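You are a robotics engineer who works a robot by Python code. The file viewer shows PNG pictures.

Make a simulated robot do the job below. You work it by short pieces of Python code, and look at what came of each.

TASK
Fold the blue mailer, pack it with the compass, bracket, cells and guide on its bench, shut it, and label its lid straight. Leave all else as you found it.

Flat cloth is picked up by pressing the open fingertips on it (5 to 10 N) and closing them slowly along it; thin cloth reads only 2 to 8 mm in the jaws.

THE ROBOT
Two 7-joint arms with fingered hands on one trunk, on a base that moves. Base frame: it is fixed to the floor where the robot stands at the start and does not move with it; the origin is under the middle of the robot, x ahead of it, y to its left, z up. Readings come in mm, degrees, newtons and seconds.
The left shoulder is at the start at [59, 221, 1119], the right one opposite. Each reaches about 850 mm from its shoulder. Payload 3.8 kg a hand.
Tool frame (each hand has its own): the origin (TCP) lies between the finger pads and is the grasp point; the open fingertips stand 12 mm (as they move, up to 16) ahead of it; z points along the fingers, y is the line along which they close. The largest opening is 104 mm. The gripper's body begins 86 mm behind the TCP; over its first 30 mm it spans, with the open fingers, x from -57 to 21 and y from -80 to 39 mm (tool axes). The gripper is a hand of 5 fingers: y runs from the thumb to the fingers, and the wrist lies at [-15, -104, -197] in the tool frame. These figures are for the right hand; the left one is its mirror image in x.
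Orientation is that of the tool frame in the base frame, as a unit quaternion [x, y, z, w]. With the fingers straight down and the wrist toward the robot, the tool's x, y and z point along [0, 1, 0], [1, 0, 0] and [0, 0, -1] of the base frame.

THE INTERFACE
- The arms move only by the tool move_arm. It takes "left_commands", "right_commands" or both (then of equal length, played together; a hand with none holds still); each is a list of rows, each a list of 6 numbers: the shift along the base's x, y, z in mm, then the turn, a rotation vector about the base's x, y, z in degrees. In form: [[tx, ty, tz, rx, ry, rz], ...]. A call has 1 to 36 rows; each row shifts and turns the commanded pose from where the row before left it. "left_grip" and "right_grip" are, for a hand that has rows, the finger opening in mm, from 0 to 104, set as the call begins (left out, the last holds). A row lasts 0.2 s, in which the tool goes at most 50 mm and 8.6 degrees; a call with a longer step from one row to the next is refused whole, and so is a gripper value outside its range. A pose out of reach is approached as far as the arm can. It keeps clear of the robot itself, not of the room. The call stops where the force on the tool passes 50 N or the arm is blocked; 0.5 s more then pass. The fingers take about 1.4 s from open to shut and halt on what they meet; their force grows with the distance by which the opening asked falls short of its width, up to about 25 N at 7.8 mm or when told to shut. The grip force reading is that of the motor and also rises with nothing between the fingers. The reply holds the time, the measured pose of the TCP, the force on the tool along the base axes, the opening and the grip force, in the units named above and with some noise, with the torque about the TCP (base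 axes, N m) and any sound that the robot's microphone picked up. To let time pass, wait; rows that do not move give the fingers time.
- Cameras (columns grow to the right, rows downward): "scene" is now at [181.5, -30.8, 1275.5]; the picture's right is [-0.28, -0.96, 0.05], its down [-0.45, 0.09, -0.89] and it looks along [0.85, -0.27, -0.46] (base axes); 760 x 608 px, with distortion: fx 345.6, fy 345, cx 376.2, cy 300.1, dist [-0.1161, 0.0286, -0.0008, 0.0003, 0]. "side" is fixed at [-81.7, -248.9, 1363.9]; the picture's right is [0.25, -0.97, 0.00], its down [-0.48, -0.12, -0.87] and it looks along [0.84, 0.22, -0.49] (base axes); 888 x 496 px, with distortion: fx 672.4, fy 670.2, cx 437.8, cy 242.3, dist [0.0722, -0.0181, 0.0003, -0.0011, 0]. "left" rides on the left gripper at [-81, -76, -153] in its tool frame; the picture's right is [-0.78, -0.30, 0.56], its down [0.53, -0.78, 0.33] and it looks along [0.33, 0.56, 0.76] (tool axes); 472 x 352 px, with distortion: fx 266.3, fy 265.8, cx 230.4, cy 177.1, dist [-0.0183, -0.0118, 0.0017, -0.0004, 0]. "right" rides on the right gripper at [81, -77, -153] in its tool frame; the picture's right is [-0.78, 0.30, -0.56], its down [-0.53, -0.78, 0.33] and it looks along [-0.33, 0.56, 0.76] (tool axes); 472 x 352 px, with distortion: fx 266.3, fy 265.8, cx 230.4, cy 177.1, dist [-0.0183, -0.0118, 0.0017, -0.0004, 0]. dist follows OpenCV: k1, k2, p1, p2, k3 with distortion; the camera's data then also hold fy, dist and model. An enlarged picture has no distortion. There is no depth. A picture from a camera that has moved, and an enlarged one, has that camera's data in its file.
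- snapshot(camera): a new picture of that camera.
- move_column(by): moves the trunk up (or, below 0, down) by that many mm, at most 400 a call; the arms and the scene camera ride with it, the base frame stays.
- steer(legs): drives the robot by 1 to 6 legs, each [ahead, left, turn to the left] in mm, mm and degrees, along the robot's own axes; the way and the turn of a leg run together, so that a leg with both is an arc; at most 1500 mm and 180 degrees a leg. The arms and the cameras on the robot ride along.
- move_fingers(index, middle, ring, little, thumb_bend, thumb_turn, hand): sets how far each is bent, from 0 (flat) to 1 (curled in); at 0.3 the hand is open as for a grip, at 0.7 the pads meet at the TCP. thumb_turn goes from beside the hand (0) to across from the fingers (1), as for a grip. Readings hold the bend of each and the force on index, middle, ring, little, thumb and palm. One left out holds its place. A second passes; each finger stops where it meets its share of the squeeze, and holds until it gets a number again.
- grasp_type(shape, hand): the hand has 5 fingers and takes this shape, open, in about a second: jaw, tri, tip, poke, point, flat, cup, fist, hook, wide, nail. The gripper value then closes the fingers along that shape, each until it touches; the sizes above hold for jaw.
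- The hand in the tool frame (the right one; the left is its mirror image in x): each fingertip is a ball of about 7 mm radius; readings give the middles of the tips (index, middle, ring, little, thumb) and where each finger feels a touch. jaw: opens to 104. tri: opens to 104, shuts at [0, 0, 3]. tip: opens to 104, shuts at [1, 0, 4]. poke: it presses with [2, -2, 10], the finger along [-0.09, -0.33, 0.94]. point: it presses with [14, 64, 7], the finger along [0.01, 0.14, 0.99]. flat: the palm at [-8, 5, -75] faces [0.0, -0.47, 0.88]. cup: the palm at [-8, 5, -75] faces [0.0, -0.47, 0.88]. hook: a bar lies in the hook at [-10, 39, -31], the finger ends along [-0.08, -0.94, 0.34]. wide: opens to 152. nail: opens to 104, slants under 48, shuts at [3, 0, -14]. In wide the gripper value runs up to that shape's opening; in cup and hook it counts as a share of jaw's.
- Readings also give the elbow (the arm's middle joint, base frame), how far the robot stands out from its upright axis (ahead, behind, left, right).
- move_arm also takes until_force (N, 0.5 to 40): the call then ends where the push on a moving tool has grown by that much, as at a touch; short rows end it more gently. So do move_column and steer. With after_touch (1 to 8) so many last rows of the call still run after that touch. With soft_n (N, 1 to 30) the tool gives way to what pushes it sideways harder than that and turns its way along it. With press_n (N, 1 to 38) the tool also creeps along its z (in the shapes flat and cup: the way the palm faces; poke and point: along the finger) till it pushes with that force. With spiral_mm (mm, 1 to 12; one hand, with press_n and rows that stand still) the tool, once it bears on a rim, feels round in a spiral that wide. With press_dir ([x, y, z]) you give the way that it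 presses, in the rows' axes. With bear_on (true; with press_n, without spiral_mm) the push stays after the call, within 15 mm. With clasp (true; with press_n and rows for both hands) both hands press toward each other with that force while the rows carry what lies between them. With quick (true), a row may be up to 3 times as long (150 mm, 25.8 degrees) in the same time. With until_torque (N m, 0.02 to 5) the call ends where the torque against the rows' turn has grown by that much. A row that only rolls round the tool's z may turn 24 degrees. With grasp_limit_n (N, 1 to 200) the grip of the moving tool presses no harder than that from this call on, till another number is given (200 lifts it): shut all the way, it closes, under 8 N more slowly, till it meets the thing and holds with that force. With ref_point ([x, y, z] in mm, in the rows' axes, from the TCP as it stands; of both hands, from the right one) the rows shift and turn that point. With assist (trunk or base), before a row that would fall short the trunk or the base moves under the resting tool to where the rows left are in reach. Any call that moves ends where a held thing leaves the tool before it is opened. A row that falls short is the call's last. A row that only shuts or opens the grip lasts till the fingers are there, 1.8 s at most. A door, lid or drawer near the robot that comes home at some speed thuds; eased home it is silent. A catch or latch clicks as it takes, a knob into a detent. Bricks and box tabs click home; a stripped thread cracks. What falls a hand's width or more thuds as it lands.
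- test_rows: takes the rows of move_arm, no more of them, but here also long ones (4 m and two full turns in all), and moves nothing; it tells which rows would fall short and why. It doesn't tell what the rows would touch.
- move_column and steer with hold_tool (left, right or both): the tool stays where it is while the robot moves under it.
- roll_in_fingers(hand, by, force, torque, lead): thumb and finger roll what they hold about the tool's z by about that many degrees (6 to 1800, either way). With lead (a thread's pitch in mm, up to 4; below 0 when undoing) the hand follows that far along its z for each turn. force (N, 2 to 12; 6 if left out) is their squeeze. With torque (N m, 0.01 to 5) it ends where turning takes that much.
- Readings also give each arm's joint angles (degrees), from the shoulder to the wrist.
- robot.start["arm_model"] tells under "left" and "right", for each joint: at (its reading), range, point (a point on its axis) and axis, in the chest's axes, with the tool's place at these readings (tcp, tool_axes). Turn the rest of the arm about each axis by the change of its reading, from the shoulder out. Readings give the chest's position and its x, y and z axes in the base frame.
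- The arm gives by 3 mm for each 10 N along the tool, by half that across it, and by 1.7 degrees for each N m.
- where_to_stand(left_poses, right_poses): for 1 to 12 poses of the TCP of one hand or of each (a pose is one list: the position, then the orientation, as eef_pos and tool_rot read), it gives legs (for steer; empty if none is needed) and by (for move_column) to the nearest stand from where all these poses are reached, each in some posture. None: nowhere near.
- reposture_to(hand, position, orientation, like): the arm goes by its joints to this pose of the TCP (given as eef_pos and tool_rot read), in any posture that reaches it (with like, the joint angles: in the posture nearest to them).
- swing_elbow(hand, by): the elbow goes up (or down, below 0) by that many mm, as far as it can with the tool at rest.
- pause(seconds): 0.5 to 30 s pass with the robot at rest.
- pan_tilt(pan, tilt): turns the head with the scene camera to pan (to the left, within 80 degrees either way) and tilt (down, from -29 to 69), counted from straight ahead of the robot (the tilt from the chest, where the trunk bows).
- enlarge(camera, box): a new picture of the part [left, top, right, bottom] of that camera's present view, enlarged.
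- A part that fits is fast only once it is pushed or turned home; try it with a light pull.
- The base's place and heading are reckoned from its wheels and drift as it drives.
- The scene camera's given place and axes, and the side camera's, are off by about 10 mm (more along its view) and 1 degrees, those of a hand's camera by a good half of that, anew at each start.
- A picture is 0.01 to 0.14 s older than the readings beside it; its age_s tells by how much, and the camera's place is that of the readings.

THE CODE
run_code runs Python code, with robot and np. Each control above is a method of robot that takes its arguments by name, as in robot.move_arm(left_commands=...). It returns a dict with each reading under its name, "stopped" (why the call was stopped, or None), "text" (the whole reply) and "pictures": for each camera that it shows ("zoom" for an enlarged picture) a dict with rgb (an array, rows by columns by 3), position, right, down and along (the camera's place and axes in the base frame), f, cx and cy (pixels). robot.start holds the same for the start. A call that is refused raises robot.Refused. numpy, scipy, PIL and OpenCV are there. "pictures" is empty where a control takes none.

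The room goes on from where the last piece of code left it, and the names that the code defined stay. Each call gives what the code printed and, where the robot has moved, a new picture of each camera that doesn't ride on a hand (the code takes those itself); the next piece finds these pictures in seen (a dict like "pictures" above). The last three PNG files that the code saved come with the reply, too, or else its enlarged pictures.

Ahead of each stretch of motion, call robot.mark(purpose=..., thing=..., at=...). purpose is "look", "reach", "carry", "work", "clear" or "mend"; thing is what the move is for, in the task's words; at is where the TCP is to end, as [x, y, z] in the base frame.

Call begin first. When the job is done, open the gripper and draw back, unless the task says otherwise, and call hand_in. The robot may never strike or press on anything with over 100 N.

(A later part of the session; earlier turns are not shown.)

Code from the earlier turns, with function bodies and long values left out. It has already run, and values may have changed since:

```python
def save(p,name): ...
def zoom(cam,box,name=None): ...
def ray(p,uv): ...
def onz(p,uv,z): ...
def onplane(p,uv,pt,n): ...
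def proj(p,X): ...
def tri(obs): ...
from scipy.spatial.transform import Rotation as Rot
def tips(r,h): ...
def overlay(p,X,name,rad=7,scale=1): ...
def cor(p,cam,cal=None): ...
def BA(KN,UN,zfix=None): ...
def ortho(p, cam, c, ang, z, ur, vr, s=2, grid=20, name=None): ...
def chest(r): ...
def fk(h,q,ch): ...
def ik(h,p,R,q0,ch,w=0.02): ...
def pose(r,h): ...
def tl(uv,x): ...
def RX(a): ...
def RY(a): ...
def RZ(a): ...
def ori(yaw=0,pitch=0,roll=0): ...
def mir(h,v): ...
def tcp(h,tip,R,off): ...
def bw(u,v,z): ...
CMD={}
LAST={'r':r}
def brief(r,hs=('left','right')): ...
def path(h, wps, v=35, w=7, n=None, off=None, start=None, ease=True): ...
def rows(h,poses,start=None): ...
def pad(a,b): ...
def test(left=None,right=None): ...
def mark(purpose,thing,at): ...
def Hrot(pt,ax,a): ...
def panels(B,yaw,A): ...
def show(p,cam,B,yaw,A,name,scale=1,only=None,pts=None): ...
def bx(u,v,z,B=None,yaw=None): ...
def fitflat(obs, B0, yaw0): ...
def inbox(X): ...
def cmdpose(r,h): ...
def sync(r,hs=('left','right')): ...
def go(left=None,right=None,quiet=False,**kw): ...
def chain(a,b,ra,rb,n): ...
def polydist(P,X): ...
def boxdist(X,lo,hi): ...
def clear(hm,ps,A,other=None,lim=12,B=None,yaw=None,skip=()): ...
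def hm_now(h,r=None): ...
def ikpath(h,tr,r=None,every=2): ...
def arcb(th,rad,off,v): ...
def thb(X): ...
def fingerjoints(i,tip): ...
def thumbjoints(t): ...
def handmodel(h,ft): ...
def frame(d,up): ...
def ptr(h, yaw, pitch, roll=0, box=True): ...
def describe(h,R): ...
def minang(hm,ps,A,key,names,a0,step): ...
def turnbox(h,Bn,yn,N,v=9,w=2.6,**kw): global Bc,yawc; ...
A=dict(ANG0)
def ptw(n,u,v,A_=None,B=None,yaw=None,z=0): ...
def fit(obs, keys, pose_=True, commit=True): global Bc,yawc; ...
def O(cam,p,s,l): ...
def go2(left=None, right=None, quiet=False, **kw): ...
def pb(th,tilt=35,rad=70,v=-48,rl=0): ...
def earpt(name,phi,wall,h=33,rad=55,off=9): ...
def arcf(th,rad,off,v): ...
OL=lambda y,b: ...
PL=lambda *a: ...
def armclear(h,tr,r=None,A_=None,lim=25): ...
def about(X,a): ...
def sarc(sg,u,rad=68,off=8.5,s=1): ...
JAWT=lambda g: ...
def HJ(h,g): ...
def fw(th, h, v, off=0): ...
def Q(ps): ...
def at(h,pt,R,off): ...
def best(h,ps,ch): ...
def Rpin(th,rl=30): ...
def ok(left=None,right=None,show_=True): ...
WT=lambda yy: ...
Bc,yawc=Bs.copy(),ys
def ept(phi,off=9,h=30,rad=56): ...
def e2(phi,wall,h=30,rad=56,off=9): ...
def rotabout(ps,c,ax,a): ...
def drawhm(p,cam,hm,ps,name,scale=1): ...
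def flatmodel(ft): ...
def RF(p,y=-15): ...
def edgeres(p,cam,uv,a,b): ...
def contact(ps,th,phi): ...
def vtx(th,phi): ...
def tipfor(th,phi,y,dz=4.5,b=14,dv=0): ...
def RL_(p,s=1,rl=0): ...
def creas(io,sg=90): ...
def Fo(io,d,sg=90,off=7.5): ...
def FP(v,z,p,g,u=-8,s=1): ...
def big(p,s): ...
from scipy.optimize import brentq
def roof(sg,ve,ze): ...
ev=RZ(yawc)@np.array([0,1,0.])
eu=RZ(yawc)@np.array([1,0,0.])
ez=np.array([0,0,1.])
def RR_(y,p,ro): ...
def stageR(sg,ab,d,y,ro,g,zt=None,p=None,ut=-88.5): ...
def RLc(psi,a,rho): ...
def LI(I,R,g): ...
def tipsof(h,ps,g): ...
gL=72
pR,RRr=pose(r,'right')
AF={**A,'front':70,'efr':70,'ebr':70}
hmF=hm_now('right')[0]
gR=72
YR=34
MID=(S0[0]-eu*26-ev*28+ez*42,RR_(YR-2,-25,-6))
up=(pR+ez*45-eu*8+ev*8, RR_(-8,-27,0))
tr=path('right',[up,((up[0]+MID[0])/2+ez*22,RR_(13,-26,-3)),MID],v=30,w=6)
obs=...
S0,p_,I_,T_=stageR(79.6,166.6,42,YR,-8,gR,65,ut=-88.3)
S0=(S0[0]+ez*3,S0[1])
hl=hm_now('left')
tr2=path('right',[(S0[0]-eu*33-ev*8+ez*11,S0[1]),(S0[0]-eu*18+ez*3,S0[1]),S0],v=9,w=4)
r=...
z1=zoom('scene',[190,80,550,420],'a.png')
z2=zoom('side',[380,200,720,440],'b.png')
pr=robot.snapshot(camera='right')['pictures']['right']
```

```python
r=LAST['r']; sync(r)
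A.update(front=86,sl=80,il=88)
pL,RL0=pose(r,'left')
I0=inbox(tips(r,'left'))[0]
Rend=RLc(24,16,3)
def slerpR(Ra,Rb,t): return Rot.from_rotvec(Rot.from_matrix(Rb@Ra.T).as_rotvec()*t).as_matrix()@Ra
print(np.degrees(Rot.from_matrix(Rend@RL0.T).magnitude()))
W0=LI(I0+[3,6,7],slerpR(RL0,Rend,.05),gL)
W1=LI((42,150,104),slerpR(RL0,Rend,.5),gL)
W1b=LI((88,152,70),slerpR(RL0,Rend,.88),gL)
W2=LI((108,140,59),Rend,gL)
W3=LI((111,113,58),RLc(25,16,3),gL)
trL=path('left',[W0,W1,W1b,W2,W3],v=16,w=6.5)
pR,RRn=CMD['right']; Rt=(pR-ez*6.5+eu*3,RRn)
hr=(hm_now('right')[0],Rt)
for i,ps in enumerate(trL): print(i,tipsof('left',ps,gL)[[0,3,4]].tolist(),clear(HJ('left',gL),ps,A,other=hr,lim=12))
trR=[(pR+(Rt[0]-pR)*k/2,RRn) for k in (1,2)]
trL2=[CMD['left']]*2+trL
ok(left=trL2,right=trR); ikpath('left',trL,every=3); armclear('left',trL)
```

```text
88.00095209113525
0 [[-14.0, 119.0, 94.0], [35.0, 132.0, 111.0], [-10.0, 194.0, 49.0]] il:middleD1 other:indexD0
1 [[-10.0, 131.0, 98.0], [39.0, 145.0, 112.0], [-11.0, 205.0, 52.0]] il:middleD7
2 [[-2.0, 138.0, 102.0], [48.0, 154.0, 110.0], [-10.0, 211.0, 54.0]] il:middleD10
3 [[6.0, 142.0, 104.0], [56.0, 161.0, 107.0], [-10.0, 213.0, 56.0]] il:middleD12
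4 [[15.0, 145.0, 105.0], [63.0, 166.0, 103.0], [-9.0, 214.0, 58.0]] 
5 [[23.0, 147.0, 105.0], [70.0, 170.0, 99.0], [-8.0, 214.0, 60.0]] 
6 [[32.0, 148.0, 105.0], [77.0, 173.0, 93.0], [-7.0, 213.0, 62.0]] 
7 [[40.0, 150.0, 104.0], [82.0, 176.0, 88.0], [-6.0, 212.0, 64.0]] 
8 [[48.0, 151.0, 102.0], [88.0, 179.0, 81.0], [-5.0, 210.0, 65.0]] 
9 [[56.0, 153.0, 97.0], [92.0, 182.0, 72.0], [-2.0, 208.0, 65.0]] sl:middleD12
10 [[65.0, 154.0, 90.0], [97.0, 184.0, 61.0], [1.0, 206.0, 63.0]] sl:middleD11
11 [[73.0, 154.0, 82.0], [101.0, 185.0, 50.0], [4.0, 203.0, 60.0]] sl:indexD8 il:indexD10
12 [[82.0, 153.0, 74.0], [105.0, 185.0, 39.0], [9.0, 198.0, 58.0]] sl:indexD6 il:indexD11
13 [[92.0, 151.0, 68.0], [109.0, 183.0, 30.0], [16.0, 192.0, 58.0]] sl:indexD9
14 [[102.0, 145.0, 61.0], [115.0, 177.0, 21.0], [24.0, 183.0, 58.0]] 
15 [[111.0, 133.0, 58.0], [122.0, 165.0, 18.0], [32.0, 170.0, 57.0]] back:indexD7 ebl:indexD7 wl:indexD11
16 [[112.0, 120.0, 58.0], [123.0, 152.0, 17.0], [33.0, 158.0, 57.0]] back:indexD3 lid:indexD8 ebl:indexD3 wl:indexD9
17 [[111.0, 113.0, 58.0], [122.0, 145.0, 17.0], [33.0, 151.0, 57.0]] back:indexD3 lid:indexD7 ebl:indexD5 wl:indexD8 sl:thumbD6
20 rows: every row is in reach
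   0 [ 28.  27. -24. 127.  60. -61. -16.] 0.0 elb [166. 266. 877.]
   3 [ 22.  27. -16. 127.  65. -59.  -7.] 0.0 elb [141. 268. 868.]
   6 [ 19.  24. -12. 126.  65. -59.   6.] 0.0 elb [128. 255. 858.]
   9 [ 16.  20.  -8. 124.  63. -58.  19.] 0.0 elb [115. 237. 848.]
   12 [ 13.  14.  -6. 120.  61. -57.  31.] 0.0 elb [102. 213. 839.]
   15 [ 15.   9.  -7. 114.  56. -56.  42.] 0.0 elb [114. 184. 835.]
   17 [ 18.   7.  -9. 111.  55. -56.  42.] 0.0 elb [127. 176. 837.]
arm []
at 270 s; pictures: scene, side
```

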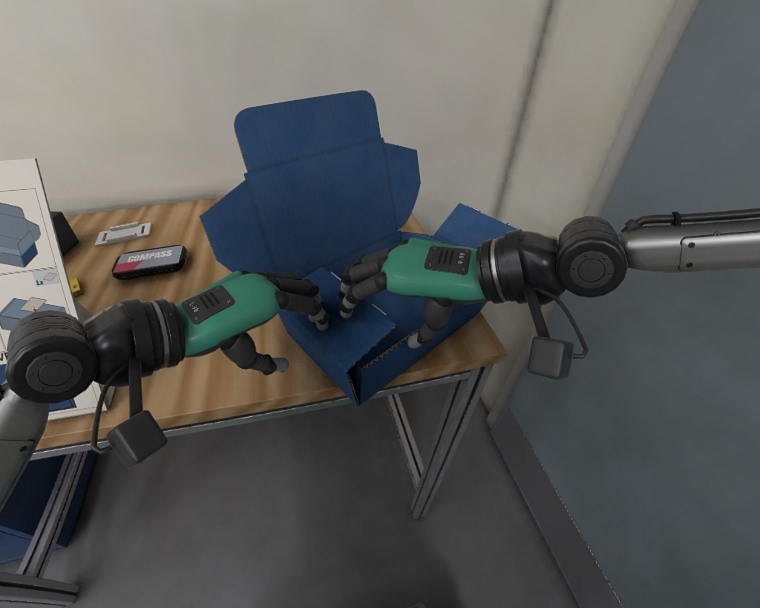

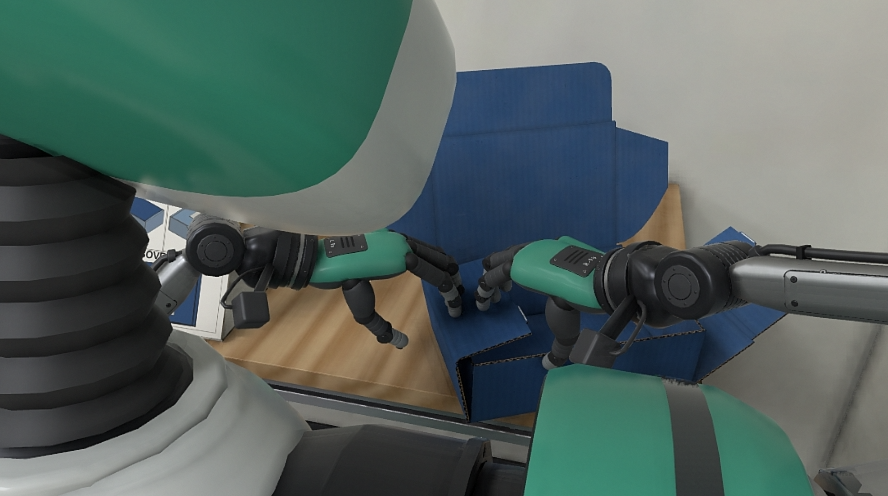

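```python
W0=LI(I0+[4,10,8],slerpR(RL0,Rend,.05),gL)
W1=LI((42,154,104),slerpR(RL0,Rend,.5),gL)
W1b=LI((90,157,70),slerpR(RL0,Rend,.88),gL)
W2=LI((112,141,58),Rend,gL)
W3=LI((114,112,57),RLc(25,16,3),gL)
trL=path('left',[W0,W1,W1b,W2,W3],v=17,w=6.8)
if ok(left=trL,right=trR):
    mark('mend','mailer back wall',W3[0])
    r=go2(left=trL,right=trR,left_grip=gL)
    print(np.round(inbox(tips(r,'right'))),np.round(inbox(tips(r,'left'))))
z1=zoom('scene',[190,80,550,420],'a.png')
z2=zoom('side',[380,200,720,440],'b.png')
pl=robot.snapshot(camera='left')['pictures']['left']; show(pl,'left',Bc,yawc,A,'c.png',2.5,only=['back','il','sl','wl'],pts=tips(r,'left'))
```

```text
18 rows: every row is in reach
left off by [-0.6  2.2 -2.2]
t 275.3 stopped: None
  left [541.2, -67.2, 916.4] F [0.0, 0.1, -0.3] M [0.01, 0.0, 0.0] gap 72.8 gf 0.1 ff [0.4, 0.0, 0.0, 0.0, 0.0, 0.1] elb [132. 199. 842.]
  right [456.7, -190.1, 948.7] F [0.2, -0.3, 0.7] M [0.09, -0.08, -0.02] gap 58.0 gf 1.3 ff [0.2, 2.1, 0.0, 0.1, 0.7, 0.0] elb [ 156. -560. 1221.]
  extra {'left_touch': [[-8.7, 37.6, 6.0], None, None, None, None], 'right_touch': [None, [-11.1, 36.1, 11.7], None, None, [-3.1, -30.6, 5.1]], "left joints allow a turn about the tool's z of": [180.0, -150.0], "right joints allow a turn about the tool's z of": [0.0, 0.0]}
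[[-27.  94.  96.]
 [-17.  80.  98.]
 [-17.  63. 101.]
 [-12.  49. 114.]
 [-80.  51.  68.]] [[117. 116.  55.]
 [117. 121.  39.]
 [120. 129.  25.]
 [127. 143.  13.]
 [ 37. 154.  55.]]
at 275 s; pictures: scene, side, a.png, b.png, c.png
```

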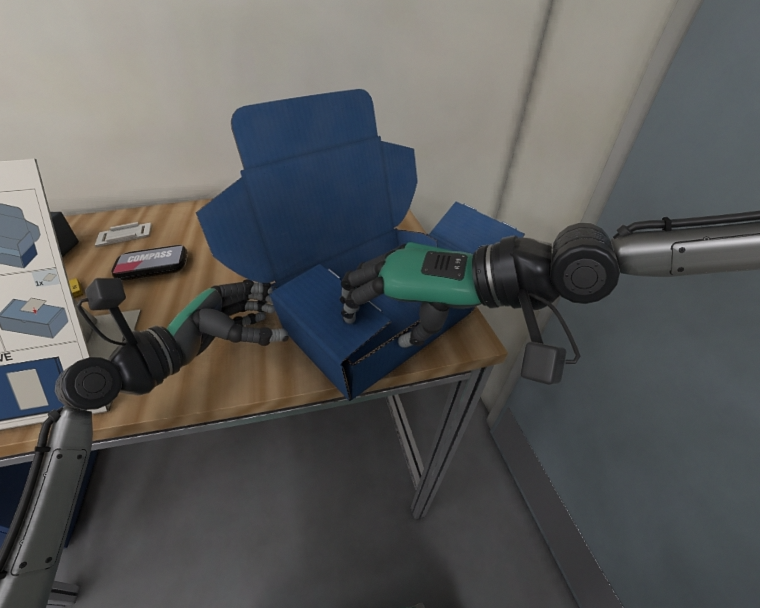

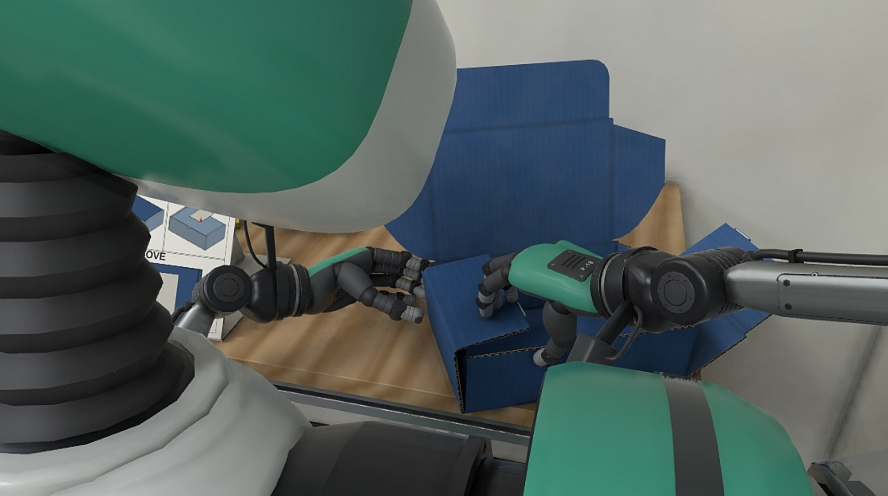

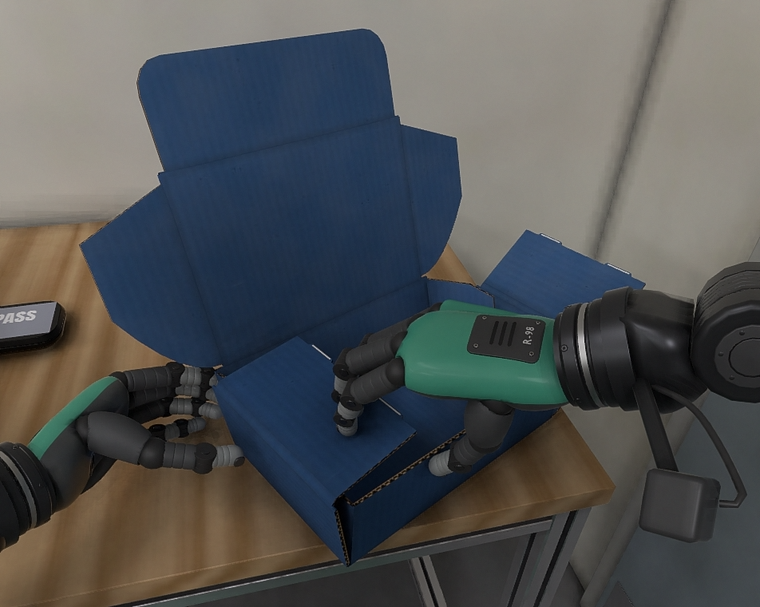

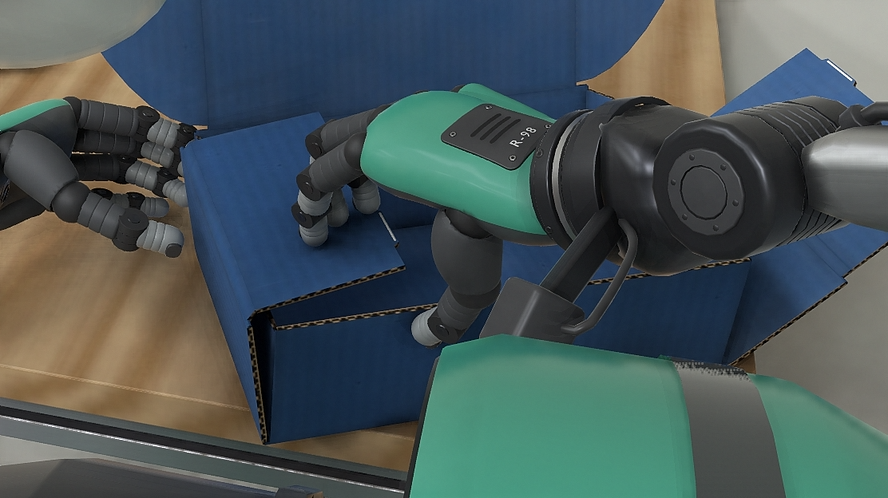

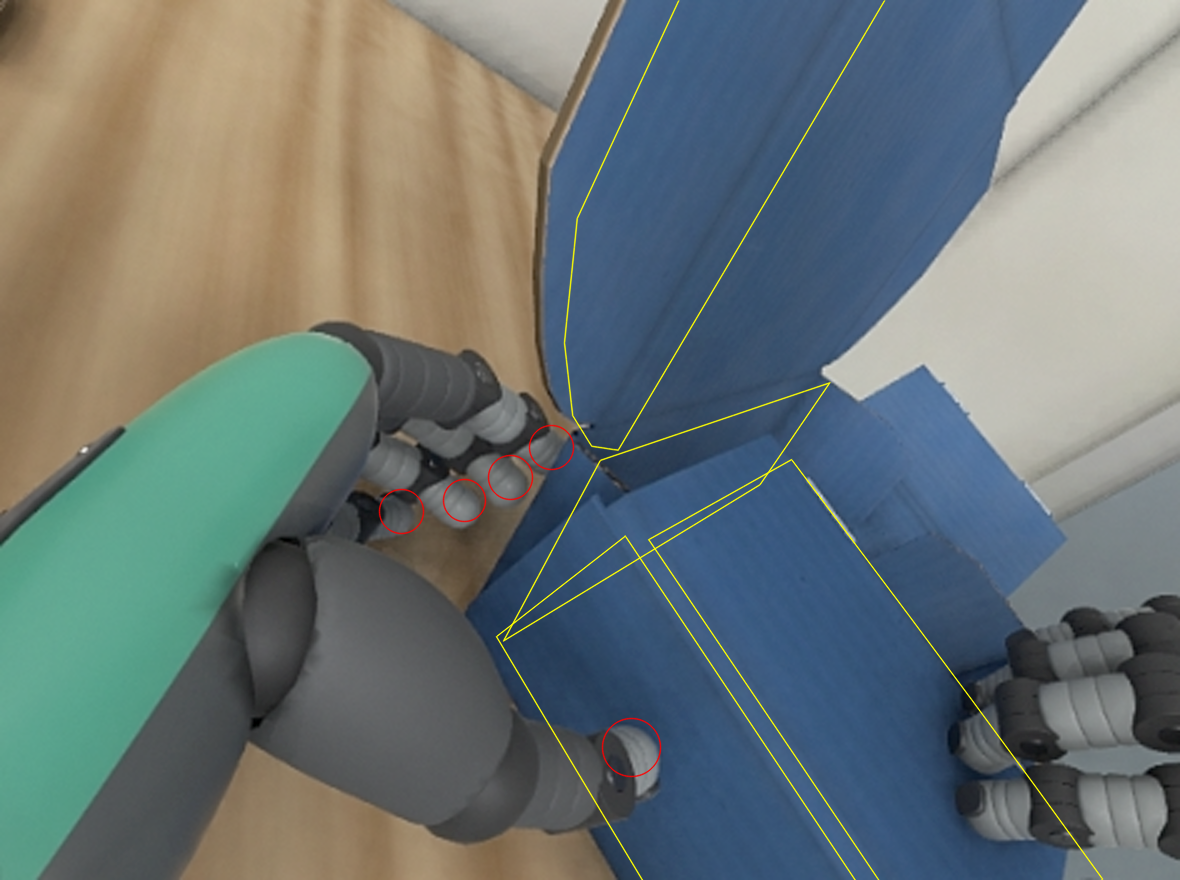

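```python
obs=O('side',z2,1,[(404,268,'il',-74,284),(319,113,'il',74,284),(249,319,'sl',-80,203),(265,443,'sl',-80,125.5),(273,328,'front',-156,122.5),(183,148,'sl',80,203),(585,87,'back',156,-122.5)])
obs+=O('scene',z1,1,[(415,433,'il',-74,284),(297,336,'il',74,284),(335,503,'sl',-80,203),(349,566,'sl',-80,125.5),(354,505,'front',-156,122.5),(159,173,'lid',309.5,114.5),(400,117,'lid',309.5,-114.5),(426,278,'back',156,-122.5)])
obs+=O('left',pl,2.5,[(466,611,'sl',80,125.5),(596,496,'sl',80,203),(571,434,'back',156,122.5),(772,434,'il',74,284),(824,375,'back',156,-122.5)])
fit(obs,['sl','il','front','back','lid'],commit=True)
show(pl,'left',Bc,yawc,A,'c.png',2.5,pts=tips(r,'left'))
print(np.round(inbox(tips(r,'right'))),np.round(inbox(tips(r,'left'))))
print(r['right_fingertips'],r['right_bend'],r['left_bend'])
print(r['text'][-900:])
```

```text
fit [ 544.8 -218.9  863.3] 27.0 {'sl': np.float64(84.4), 'il': np.float64(85.9), 'front': np.float64(84.4), 'back': np.float64(74.3), 'lid': np.float64(-0.1)} res [-0.4  0.3 -1.1 -0.2  0.8  3.  -0.6  0.7 -0.4  1.2  0.2 -0.6  0.1 -0.5  0.7 -0.6 -0.2  0.   0.6  2.9 -1.2 -0.2 -1.5  0.4  0.2  1.7 -0.   1.1  0.5
 -0.7  1.4 -1.8  2.3 -1.9  2.6 -0.2 -1.6 -1.1 -1.  -1.7]
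[[-40.  90.  96.]
 [-29.  77.  98.]
 [-29.  60. 101.]
 [-24.  46. 114.]
 [-92.  47.  68.]] [[104. 114.  55.]
 [104. 119.  39.]
 [107. 127.  25.]
 [114. 141.  13.]
 [ 24. 152.  55.]]
[[6.1, 36.4, 3.3], [-10.9, 38.4, 4.2], [-26.1, 30.6, 0.0], [-41.9, 32.3, -12.0], [0.4, -35.9, 3.2]] [0.47, 0.46, 0.52, 0.52, 0.49, 1.0] [0.42, 0.42, 0.43, 0.42, 0.42, 0.99]
 0.7]
right_moment: [0.09, -0.08, -0.02]
right_finger_gap: 58.0
right_grasp_force: 1.3
right_shape: jaw
right_bend: [0.47, 0.46, 0.52, 0.52, 0.49, 1.0]
right_finger forces: [0.2, 2.1, 0.0, 0.1, 0.7, 0.0]
right_fingertips: [[6.1, 36.4, 3.3], [-10.9, 38.4, 4.2], [-26.1, 30.6, 0.0], [-41.9, 32.3, -12.0], [0.4, -35.9, 3.2]]
right_touch: [-, [-11.1, 36.1, 11.7], -, -, [-3.1, -30.6, 5.1]]
right_joint angles: [-23.1, 115.4, 21.8, 132.4, 108.2, -5.6, -20.1]
right_elbow: [156.3, -560.0, 1220.8]
left joints allow a turn about the tool's z of: [180.0, -150.0]
right joints allow a turn about the tool's z of: [0.0, 0.0]
trunk travel left (down, up): [-201.0, 256.0]
robot x, y, heading: [-0.1, -80.7, 0.3]
stands out: [611.0, 316.0, 336.0, 559.0]
chest position: [20.1, -77.9, 1127.3]
chest axes: [[0.9853, 0.0015, -0.1706], [-0.0015, 1.0, -0.0001], [0.1706, 0.0003, 0.9853]]
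head pan, tilt: [-13.9, 32.9]
at 275 s; pictures: c.png
```

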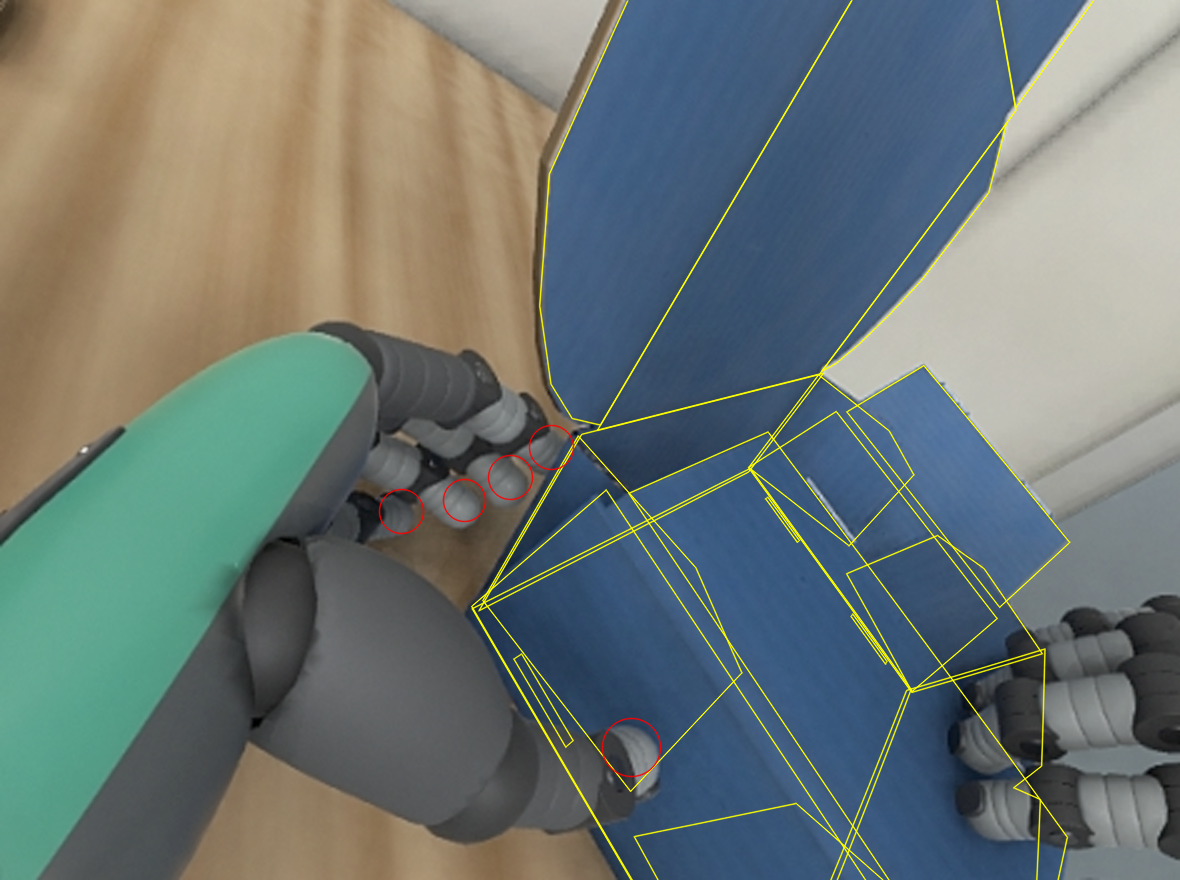

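```python
r=LAST['r']; sync(r)
ftL=np.array(r['left_fingertips'],float)
def LI2(I,R): return (bx(*I)-R@ftL[0],R)
W4=LI2((84.5,107,61),RLc(19,16,3))
W35=LI2((95,109,58),RLc(23,16,3))
trL=path('left',[W35,W4],v=4.5,w=1.5)
for ps in trL: print(np.round(inbox(ps[0]+ftL@ps[1].T))[[0,1,3,4]].tolist())
if ok(left=trL):
    mark('mend','mailer back wall',W4[0])
    r=go2(left=trL+[trL[-1]])
    print(np.round(inbox(tips(r,'right'))),np.round(inbox(tips(r,'left'))))
z1=zoom('scene',[190,80,550,420],'a.png')
z2=zoom('side',[380,200,720,440],'b.png')
pl=robot.snapshot(camera='left')['pictures']['left']; show(pl,'left',Bc,yawc,{**A,'back':89,'sl':89,'il':80},'c.png',2.5,only=['back','il','sl','wl'],pts=tips(r,'left'))
```

```text
[[103.0, 113.0, 56.0], [103.0, 118.0, 40.0], [113.0, 140.0, 13.0], [23.0, 151.0, 55.0]]
[[100.0, 111.0, 56.0], [101.0, 117.0, 41.0], [110.0, 139.0, 14.0], [20.0, 149.0, 56.0]]
[[97.0, 110.0, 57.0], [98.0, 116.0, 41.0], [107.0, 138.0, 15.0], [17.0, 146.0, 56.0]]
[[94.0, 109.0, 58.0], [94.0, 114.0, 42.0], [103.0, 136.0, 16.0], [13.0, 144.0, 57.0]]
[[91.0, 108.0, 59.0], [91.0, 113.0, 43.0], [100.0, 136.0, 17.0], [10.0, 142.0, 58.0]]
[[88.0, 107.0, 60.0], [88.0, 113.0, 44.0], [96.0, 135.0, 18.0], [6.0, 140.0, 59.0]]
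[[86.0, 107.0, 61.0], [86.0, 113.0, 45.0], [93.0, 135.0, 18.0], [3.0, 138.0, 60.0]]
[[85.0, 107.0, 61.0], [84.0, 113.0, 45.0], [92.0, 135.0, 19.0], [1.0, 137.0, 60.0]]
8 rows: every row is in reach
t 277.3 stopped: None
  left [527.0, -85.5, 921.8] F [1.3, 2.4, -1.1] M [0.04, 0.04, 0.03] gap 72.2 gf 0.0 ff [1.9, 0.7, 0.0, 0.0, 0.3, 0.1] elb [113. 201. 840.]
  right [455.8, -190.4, 948.8] F [-1.7, -1.7, 2.1] M [0.01, 0.01, -0.02] gap 57.1 gf 0.3 ff [0.1, 1.7, 0.0, 0.0, 1.8, 0.1] elb [ 153. -559. 1220.]
  extra {'left_touch': [[-6.1, 38.3, 5.9], [10.7, 38.1, 6.8], None, None, [-2.7, -42.3, 9.2]], 'right_touch': [None, [-6.3, 34.6, 12.3], None, None, [-3.1, -32.4, 5.1]], "left joints allow a turn about the tool's z of": [20.0, -130.0]}
[[-41.  90.  96.]
 [-33.  75.  96.]
 [-29.  58. 101.]
 [-25.  46. 114.]
 [-94.  47.  68.]] [[ 85. 108.  61.]
 [ 86. 112.  44.]
 [ 87. 122.  30.]
 [ 92. 136.  18.]
 [  2. 137.  60.]]
at 277 s; pictures: scene, side, a.png, b.png, c.png
```

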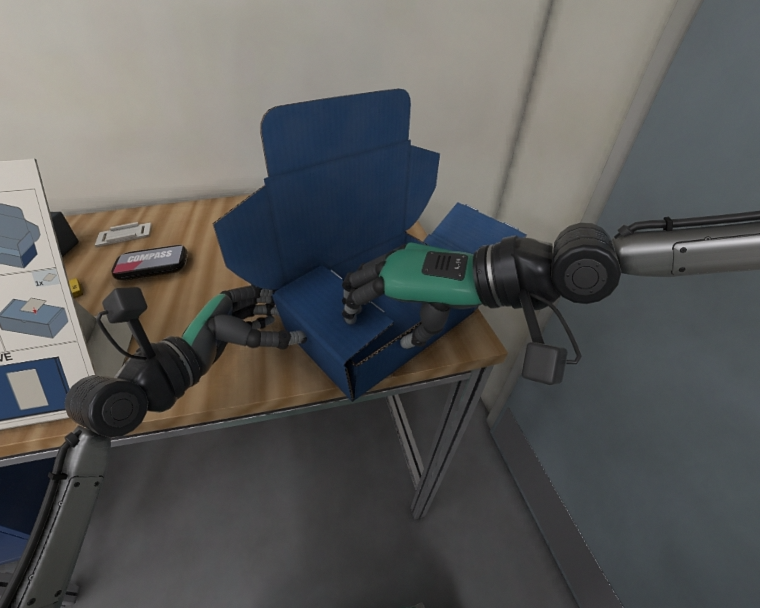

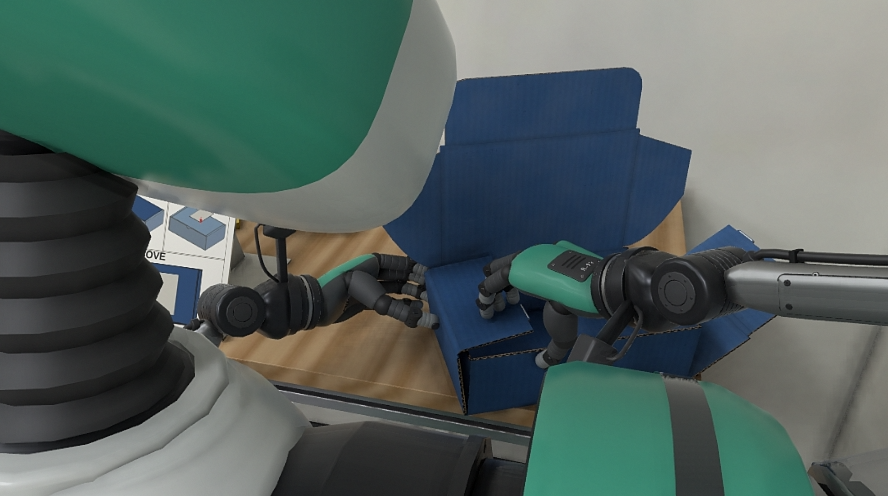

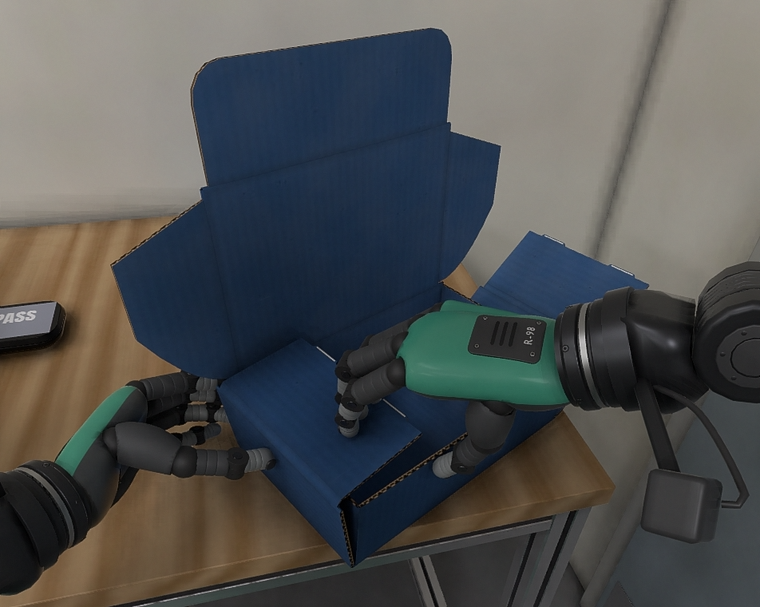

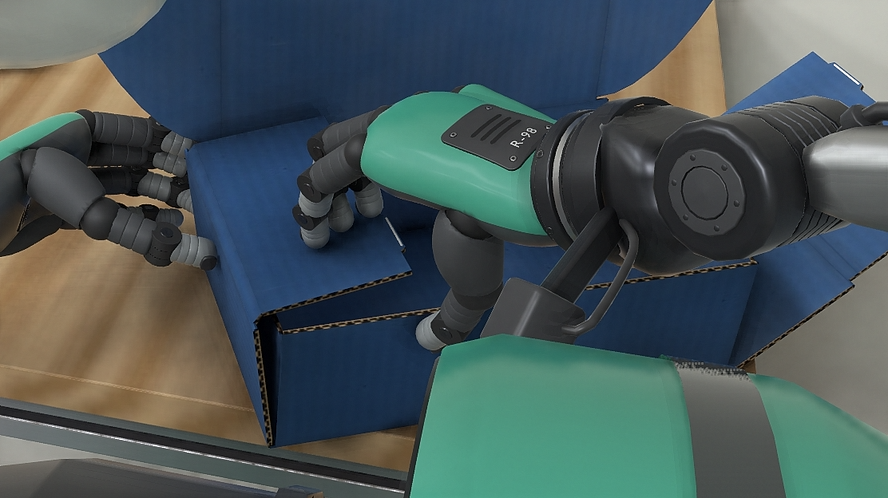

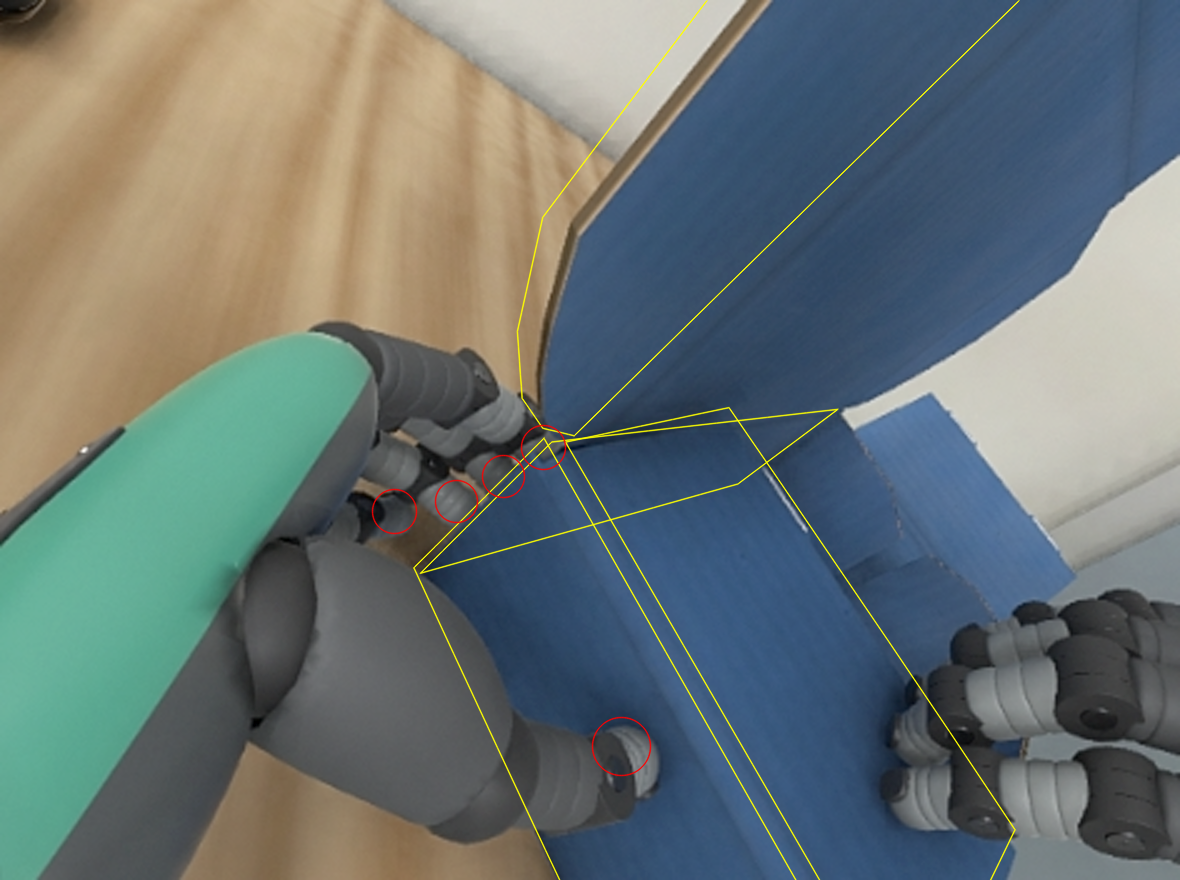

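```python
obs=O('side',z2,1,[(411,272,'il',-74,284),(324,116,'il',74,284),(255,323,'sl',-80,203),(270,447,'sl',-80,125.5),(279,332,'front',-156,122.5),(757,261,'front',-156,-122.5),(188,150,'sl',80,203),(607,98,'back',156,-122.5)])
obs+=O('scene',z1,1,[(419,436,'il',-74,284),(303,338,'il',74,284),(339,505,'sl',-80,203),(353,567,'sl',-80,125.5),(357,508,'front',-156,122.5),(201,188,'lid',309.5,114.5),(450,123,'lid',309.5,-114.5),(441,283,'back',156,-122.5)])
obs+=O('left',pl,2.5,[(422,572,'sl',80,125.5),(840,410,'back',156,-122.5)])
fit(obs,['sl','il','front','back','lid'],commit=True)
print(np.round(inbox(tips(r,'right'))),np.round(inbox(tips(r,'left'))))
ftR=np.array(r['right_fingertips'],float); print(ftR)
def stageR2(sg,ab,d,y,ro,ft,zt,ut=-88.5):
    v,z=Fo(ab-sg,d,sg)
    def mk(p):
        R=RR_(y,p,ro); Rb=RZ(-yawc)@R; return R,Rb@(ft[4]-ft[0])
    p=brentq(lambda p:z+mk(p)[1][2]-zt,-60,40)
    R,dt=mk(p); I=np.array([ut-dt[0],v,z]); return (bx(*I)-R@ft[0],R),p,I,I+dt
hl=hm_now('left'); hmR=hm_now('right')[0]
q=np.array(r['right_joint angles']); ch=chest(r); STG=[]
for sg,ab,d,y,ro,zt in [(88,182,38,33,-3,64),(90,205,38,31,4,58),(90,230,38,28,11,52),(90,250,40,24,16,47),(90,268,42,20,20,42)]:
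    ps,p,I,Tt=stageR2(sg,ab,d,y,ro,ftR,zt); STG.append(ps)
    AA={**A,'sl':sg,'il':ab-sg,'front':89,'efl':90,'ebl':90,'efr':75,'ebr':75}
    q,ep,er=ik('right',ps[0],ps[1],q,ch); J=fk('right',q,ch)[2]
    print(' ',ab,'p',round(p),'I',np.round(I),'T',np.round(Tt),'|',clear(hmR,ps,AA,other=hl,lim=9),'|',np.round(q),round(ep,1),round(np.linalg.norm(J[5]-J[1])))
tr=path('right',STG,v=7,w=2.5); ok(right=tr)
```

```text
fit [ 544.  -222.6  863.3] 26.7 {'sl': np.float64(84.1), 'il': np.float64(87.7), 'front': np.float64(84.1), 'back': np.float64(87.5), 'lid': np.float64(1.1)} res [-0.6  1.  -0.4  0.6  0.7  2.   0.1 -0.3  0.   0.4 -0.6  1.6  0.6 -1.  -0.6  0.3  1.1 -1.3 -1.3 -0.2  0.8  1.6 -1.  -1.2 -0.1 -1.5 -0.2  0.9 -0.6
  1.3  1.6 -0.8  0.3 -0.9 -0.4 -0.5]
[[-39.  93.  96.]
 [-31.  77.  96.]
 [-27.  61. 101.]
 [-23.  49. 114.]
 [-92.  49.  68.]] [[ 87. 111.  61.]
 [ 88. 116.  44.]
 [ 89. 125.  30.]
 [ 94. 139.  18.]
 [  4. 140.  60.]]
[[  6.1  36.4   3.3]
 [-11.   33.9   4. ]
 [-27.5  30.1  -0.2]
 [-41.9  32.  -12.1]
 [  0.7 -38.1   3.1]]
  182 p -18 I [-32.  85.  87.] T [-88.  42.  64.] | front:thumbD-1 il:middleD-1 | [-31. 115.  31. 127. 118. -15. -26.] 0.0 331
  205 p -9 I [-28.  82.  70.] T [-88.  40.  58.] | front:thumbD-1 il:indexD-1 | [-36. 122.  37. 120. 127. -24. -25.] 0.0 362
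  230 p -1 I [-25.  89.  54.] T [-88.  50.  52.] | front:thumbD-0 il:indexD-1 | [-39. 129.  39. 114. 133. -31. -21.] 0.0 387
  250 p 5 I [-23.  98.  42.] T [-88.  63.  47.] | front:thumbD-0 il:indexD-1 | [-40. 134.  39. 111. 136. -33. -14.] 0.0 400
  268 p 7 I [-21. 110.  34.] T [-88.  80.  42.] | front:thumb-0 efl:indexD4 sl:indexD7 il:indexD-1 | [-41. 137.  38. 111. 138. -32.  -9.] 0.0 402
20 rows: every row is in reach
at 277 s; pictures: scene, side
```

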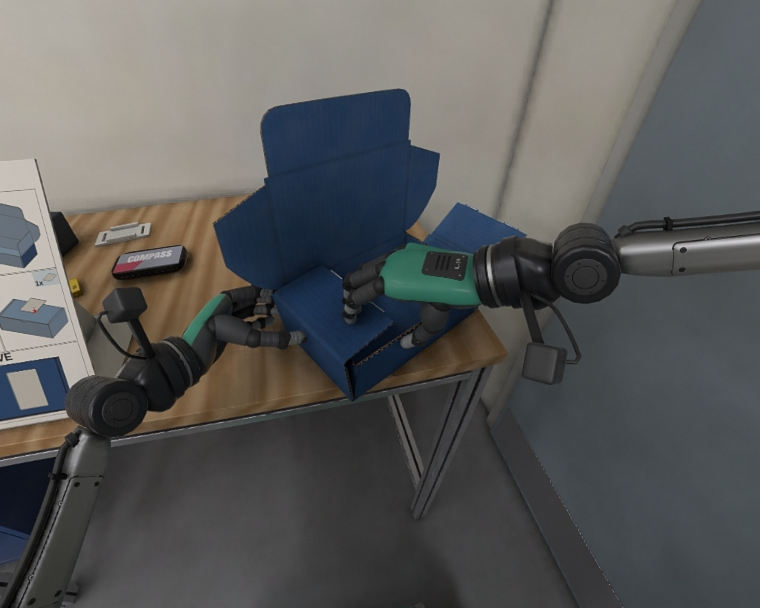

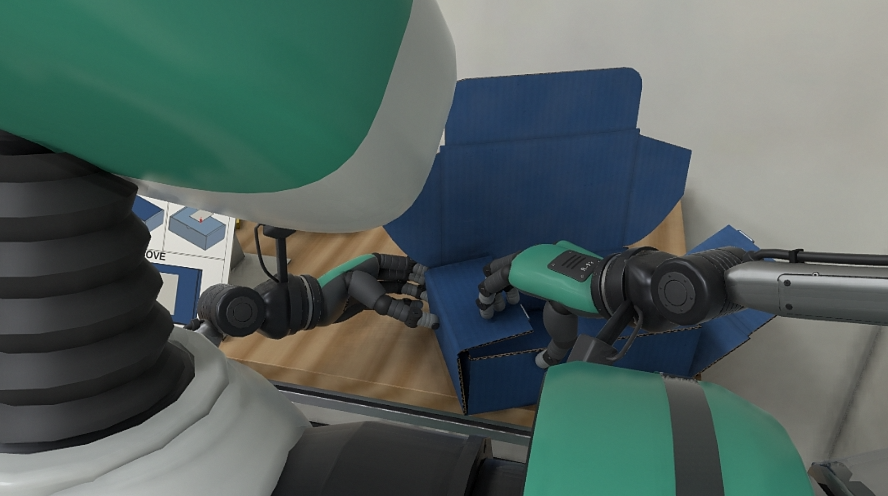

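```python
sync(r)
ftL=np.array(r['left_fingertips'],float)
W5=LI2((86.5,109,61),RLc(17,16,3)); print(np.round(inbox(W5[0]+ftL@W5[1].T))[[0,1,4]])
trR=path('right',STG[:3],v=6,w=2.2); trL=path('left',[W5],n=5,ease=False)
if ok(left=trL,right=trR):
    mark('work','mailer left inner wall',STG[2][0])
    r=go2(left=trL,right=trR)
    print(np.round(inbox(tips(r,'right'))),np.round(inbox(tips(r,'left'))))
z1=zoom('scene',[190,80,550,420],'a.png')
z2=zoom('side',[380,200,720,440],'b.png')
pr=robot.snapshot(camera='right')['pictures']['right']; show(pr,'right',Bc,yawc,{**A,'front':89,'sl':90,'il':140},'c.png',2.5,only=['front','il','sl'])
```

```text
[[ 86. 109.  61.]
 [ 87. 114.  45.]
 [  2. 136.  60.]]
15 rows: every row is in reach
t 280.6 stopped: None
  left [527.6, -89.2, 923.2] F [1.8, 2.3, -0.3] M [0.0, 0.0, 0.1] gap 73.1 gf 0.0 ff [2.2, 0.7, 0.0, 0.0, 0.0, 0.0] elb [111. 200. 839.]
  right [464.2, -188.4, 920.2] F [0.5, -3.1, 4.1] M [0.07, -0.03, -0.05] gap 57.0 gf 0.1 ff [3.0, 0.0, 0.1, 0.0, 2.2, 0.0] elb [ 221. -519. 1231.]
  extra {'left_touch': [[-5.9, 38.1, 6.2], [10.6, 36.9, 6.7], None, None, None], 'right_touch': [[9.3, 36.0, 12.4], None, None, None, [-2.7, -33.2, -1.0]], "left joints allow a turn about the tool's z of": [20.0, -130.0], "right joints allow a turn about the tool's z of": [20.0, -80.0]}
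[[-28.  88.  55.]
 [-22.  74.  51.]
 [-17.  57.  52.]
 [ -7.  43.  61.]
 [-91.  49.  52.]] [[ 85. 109.  62.]
 [ 86. 114.  46.]
 [ 88. 122.  32.]
 [ 93. 137.  20.]
 [  3. 136.  61.]]
at 281 s; pictures: scene, side, a.png, b.png, c.png
```

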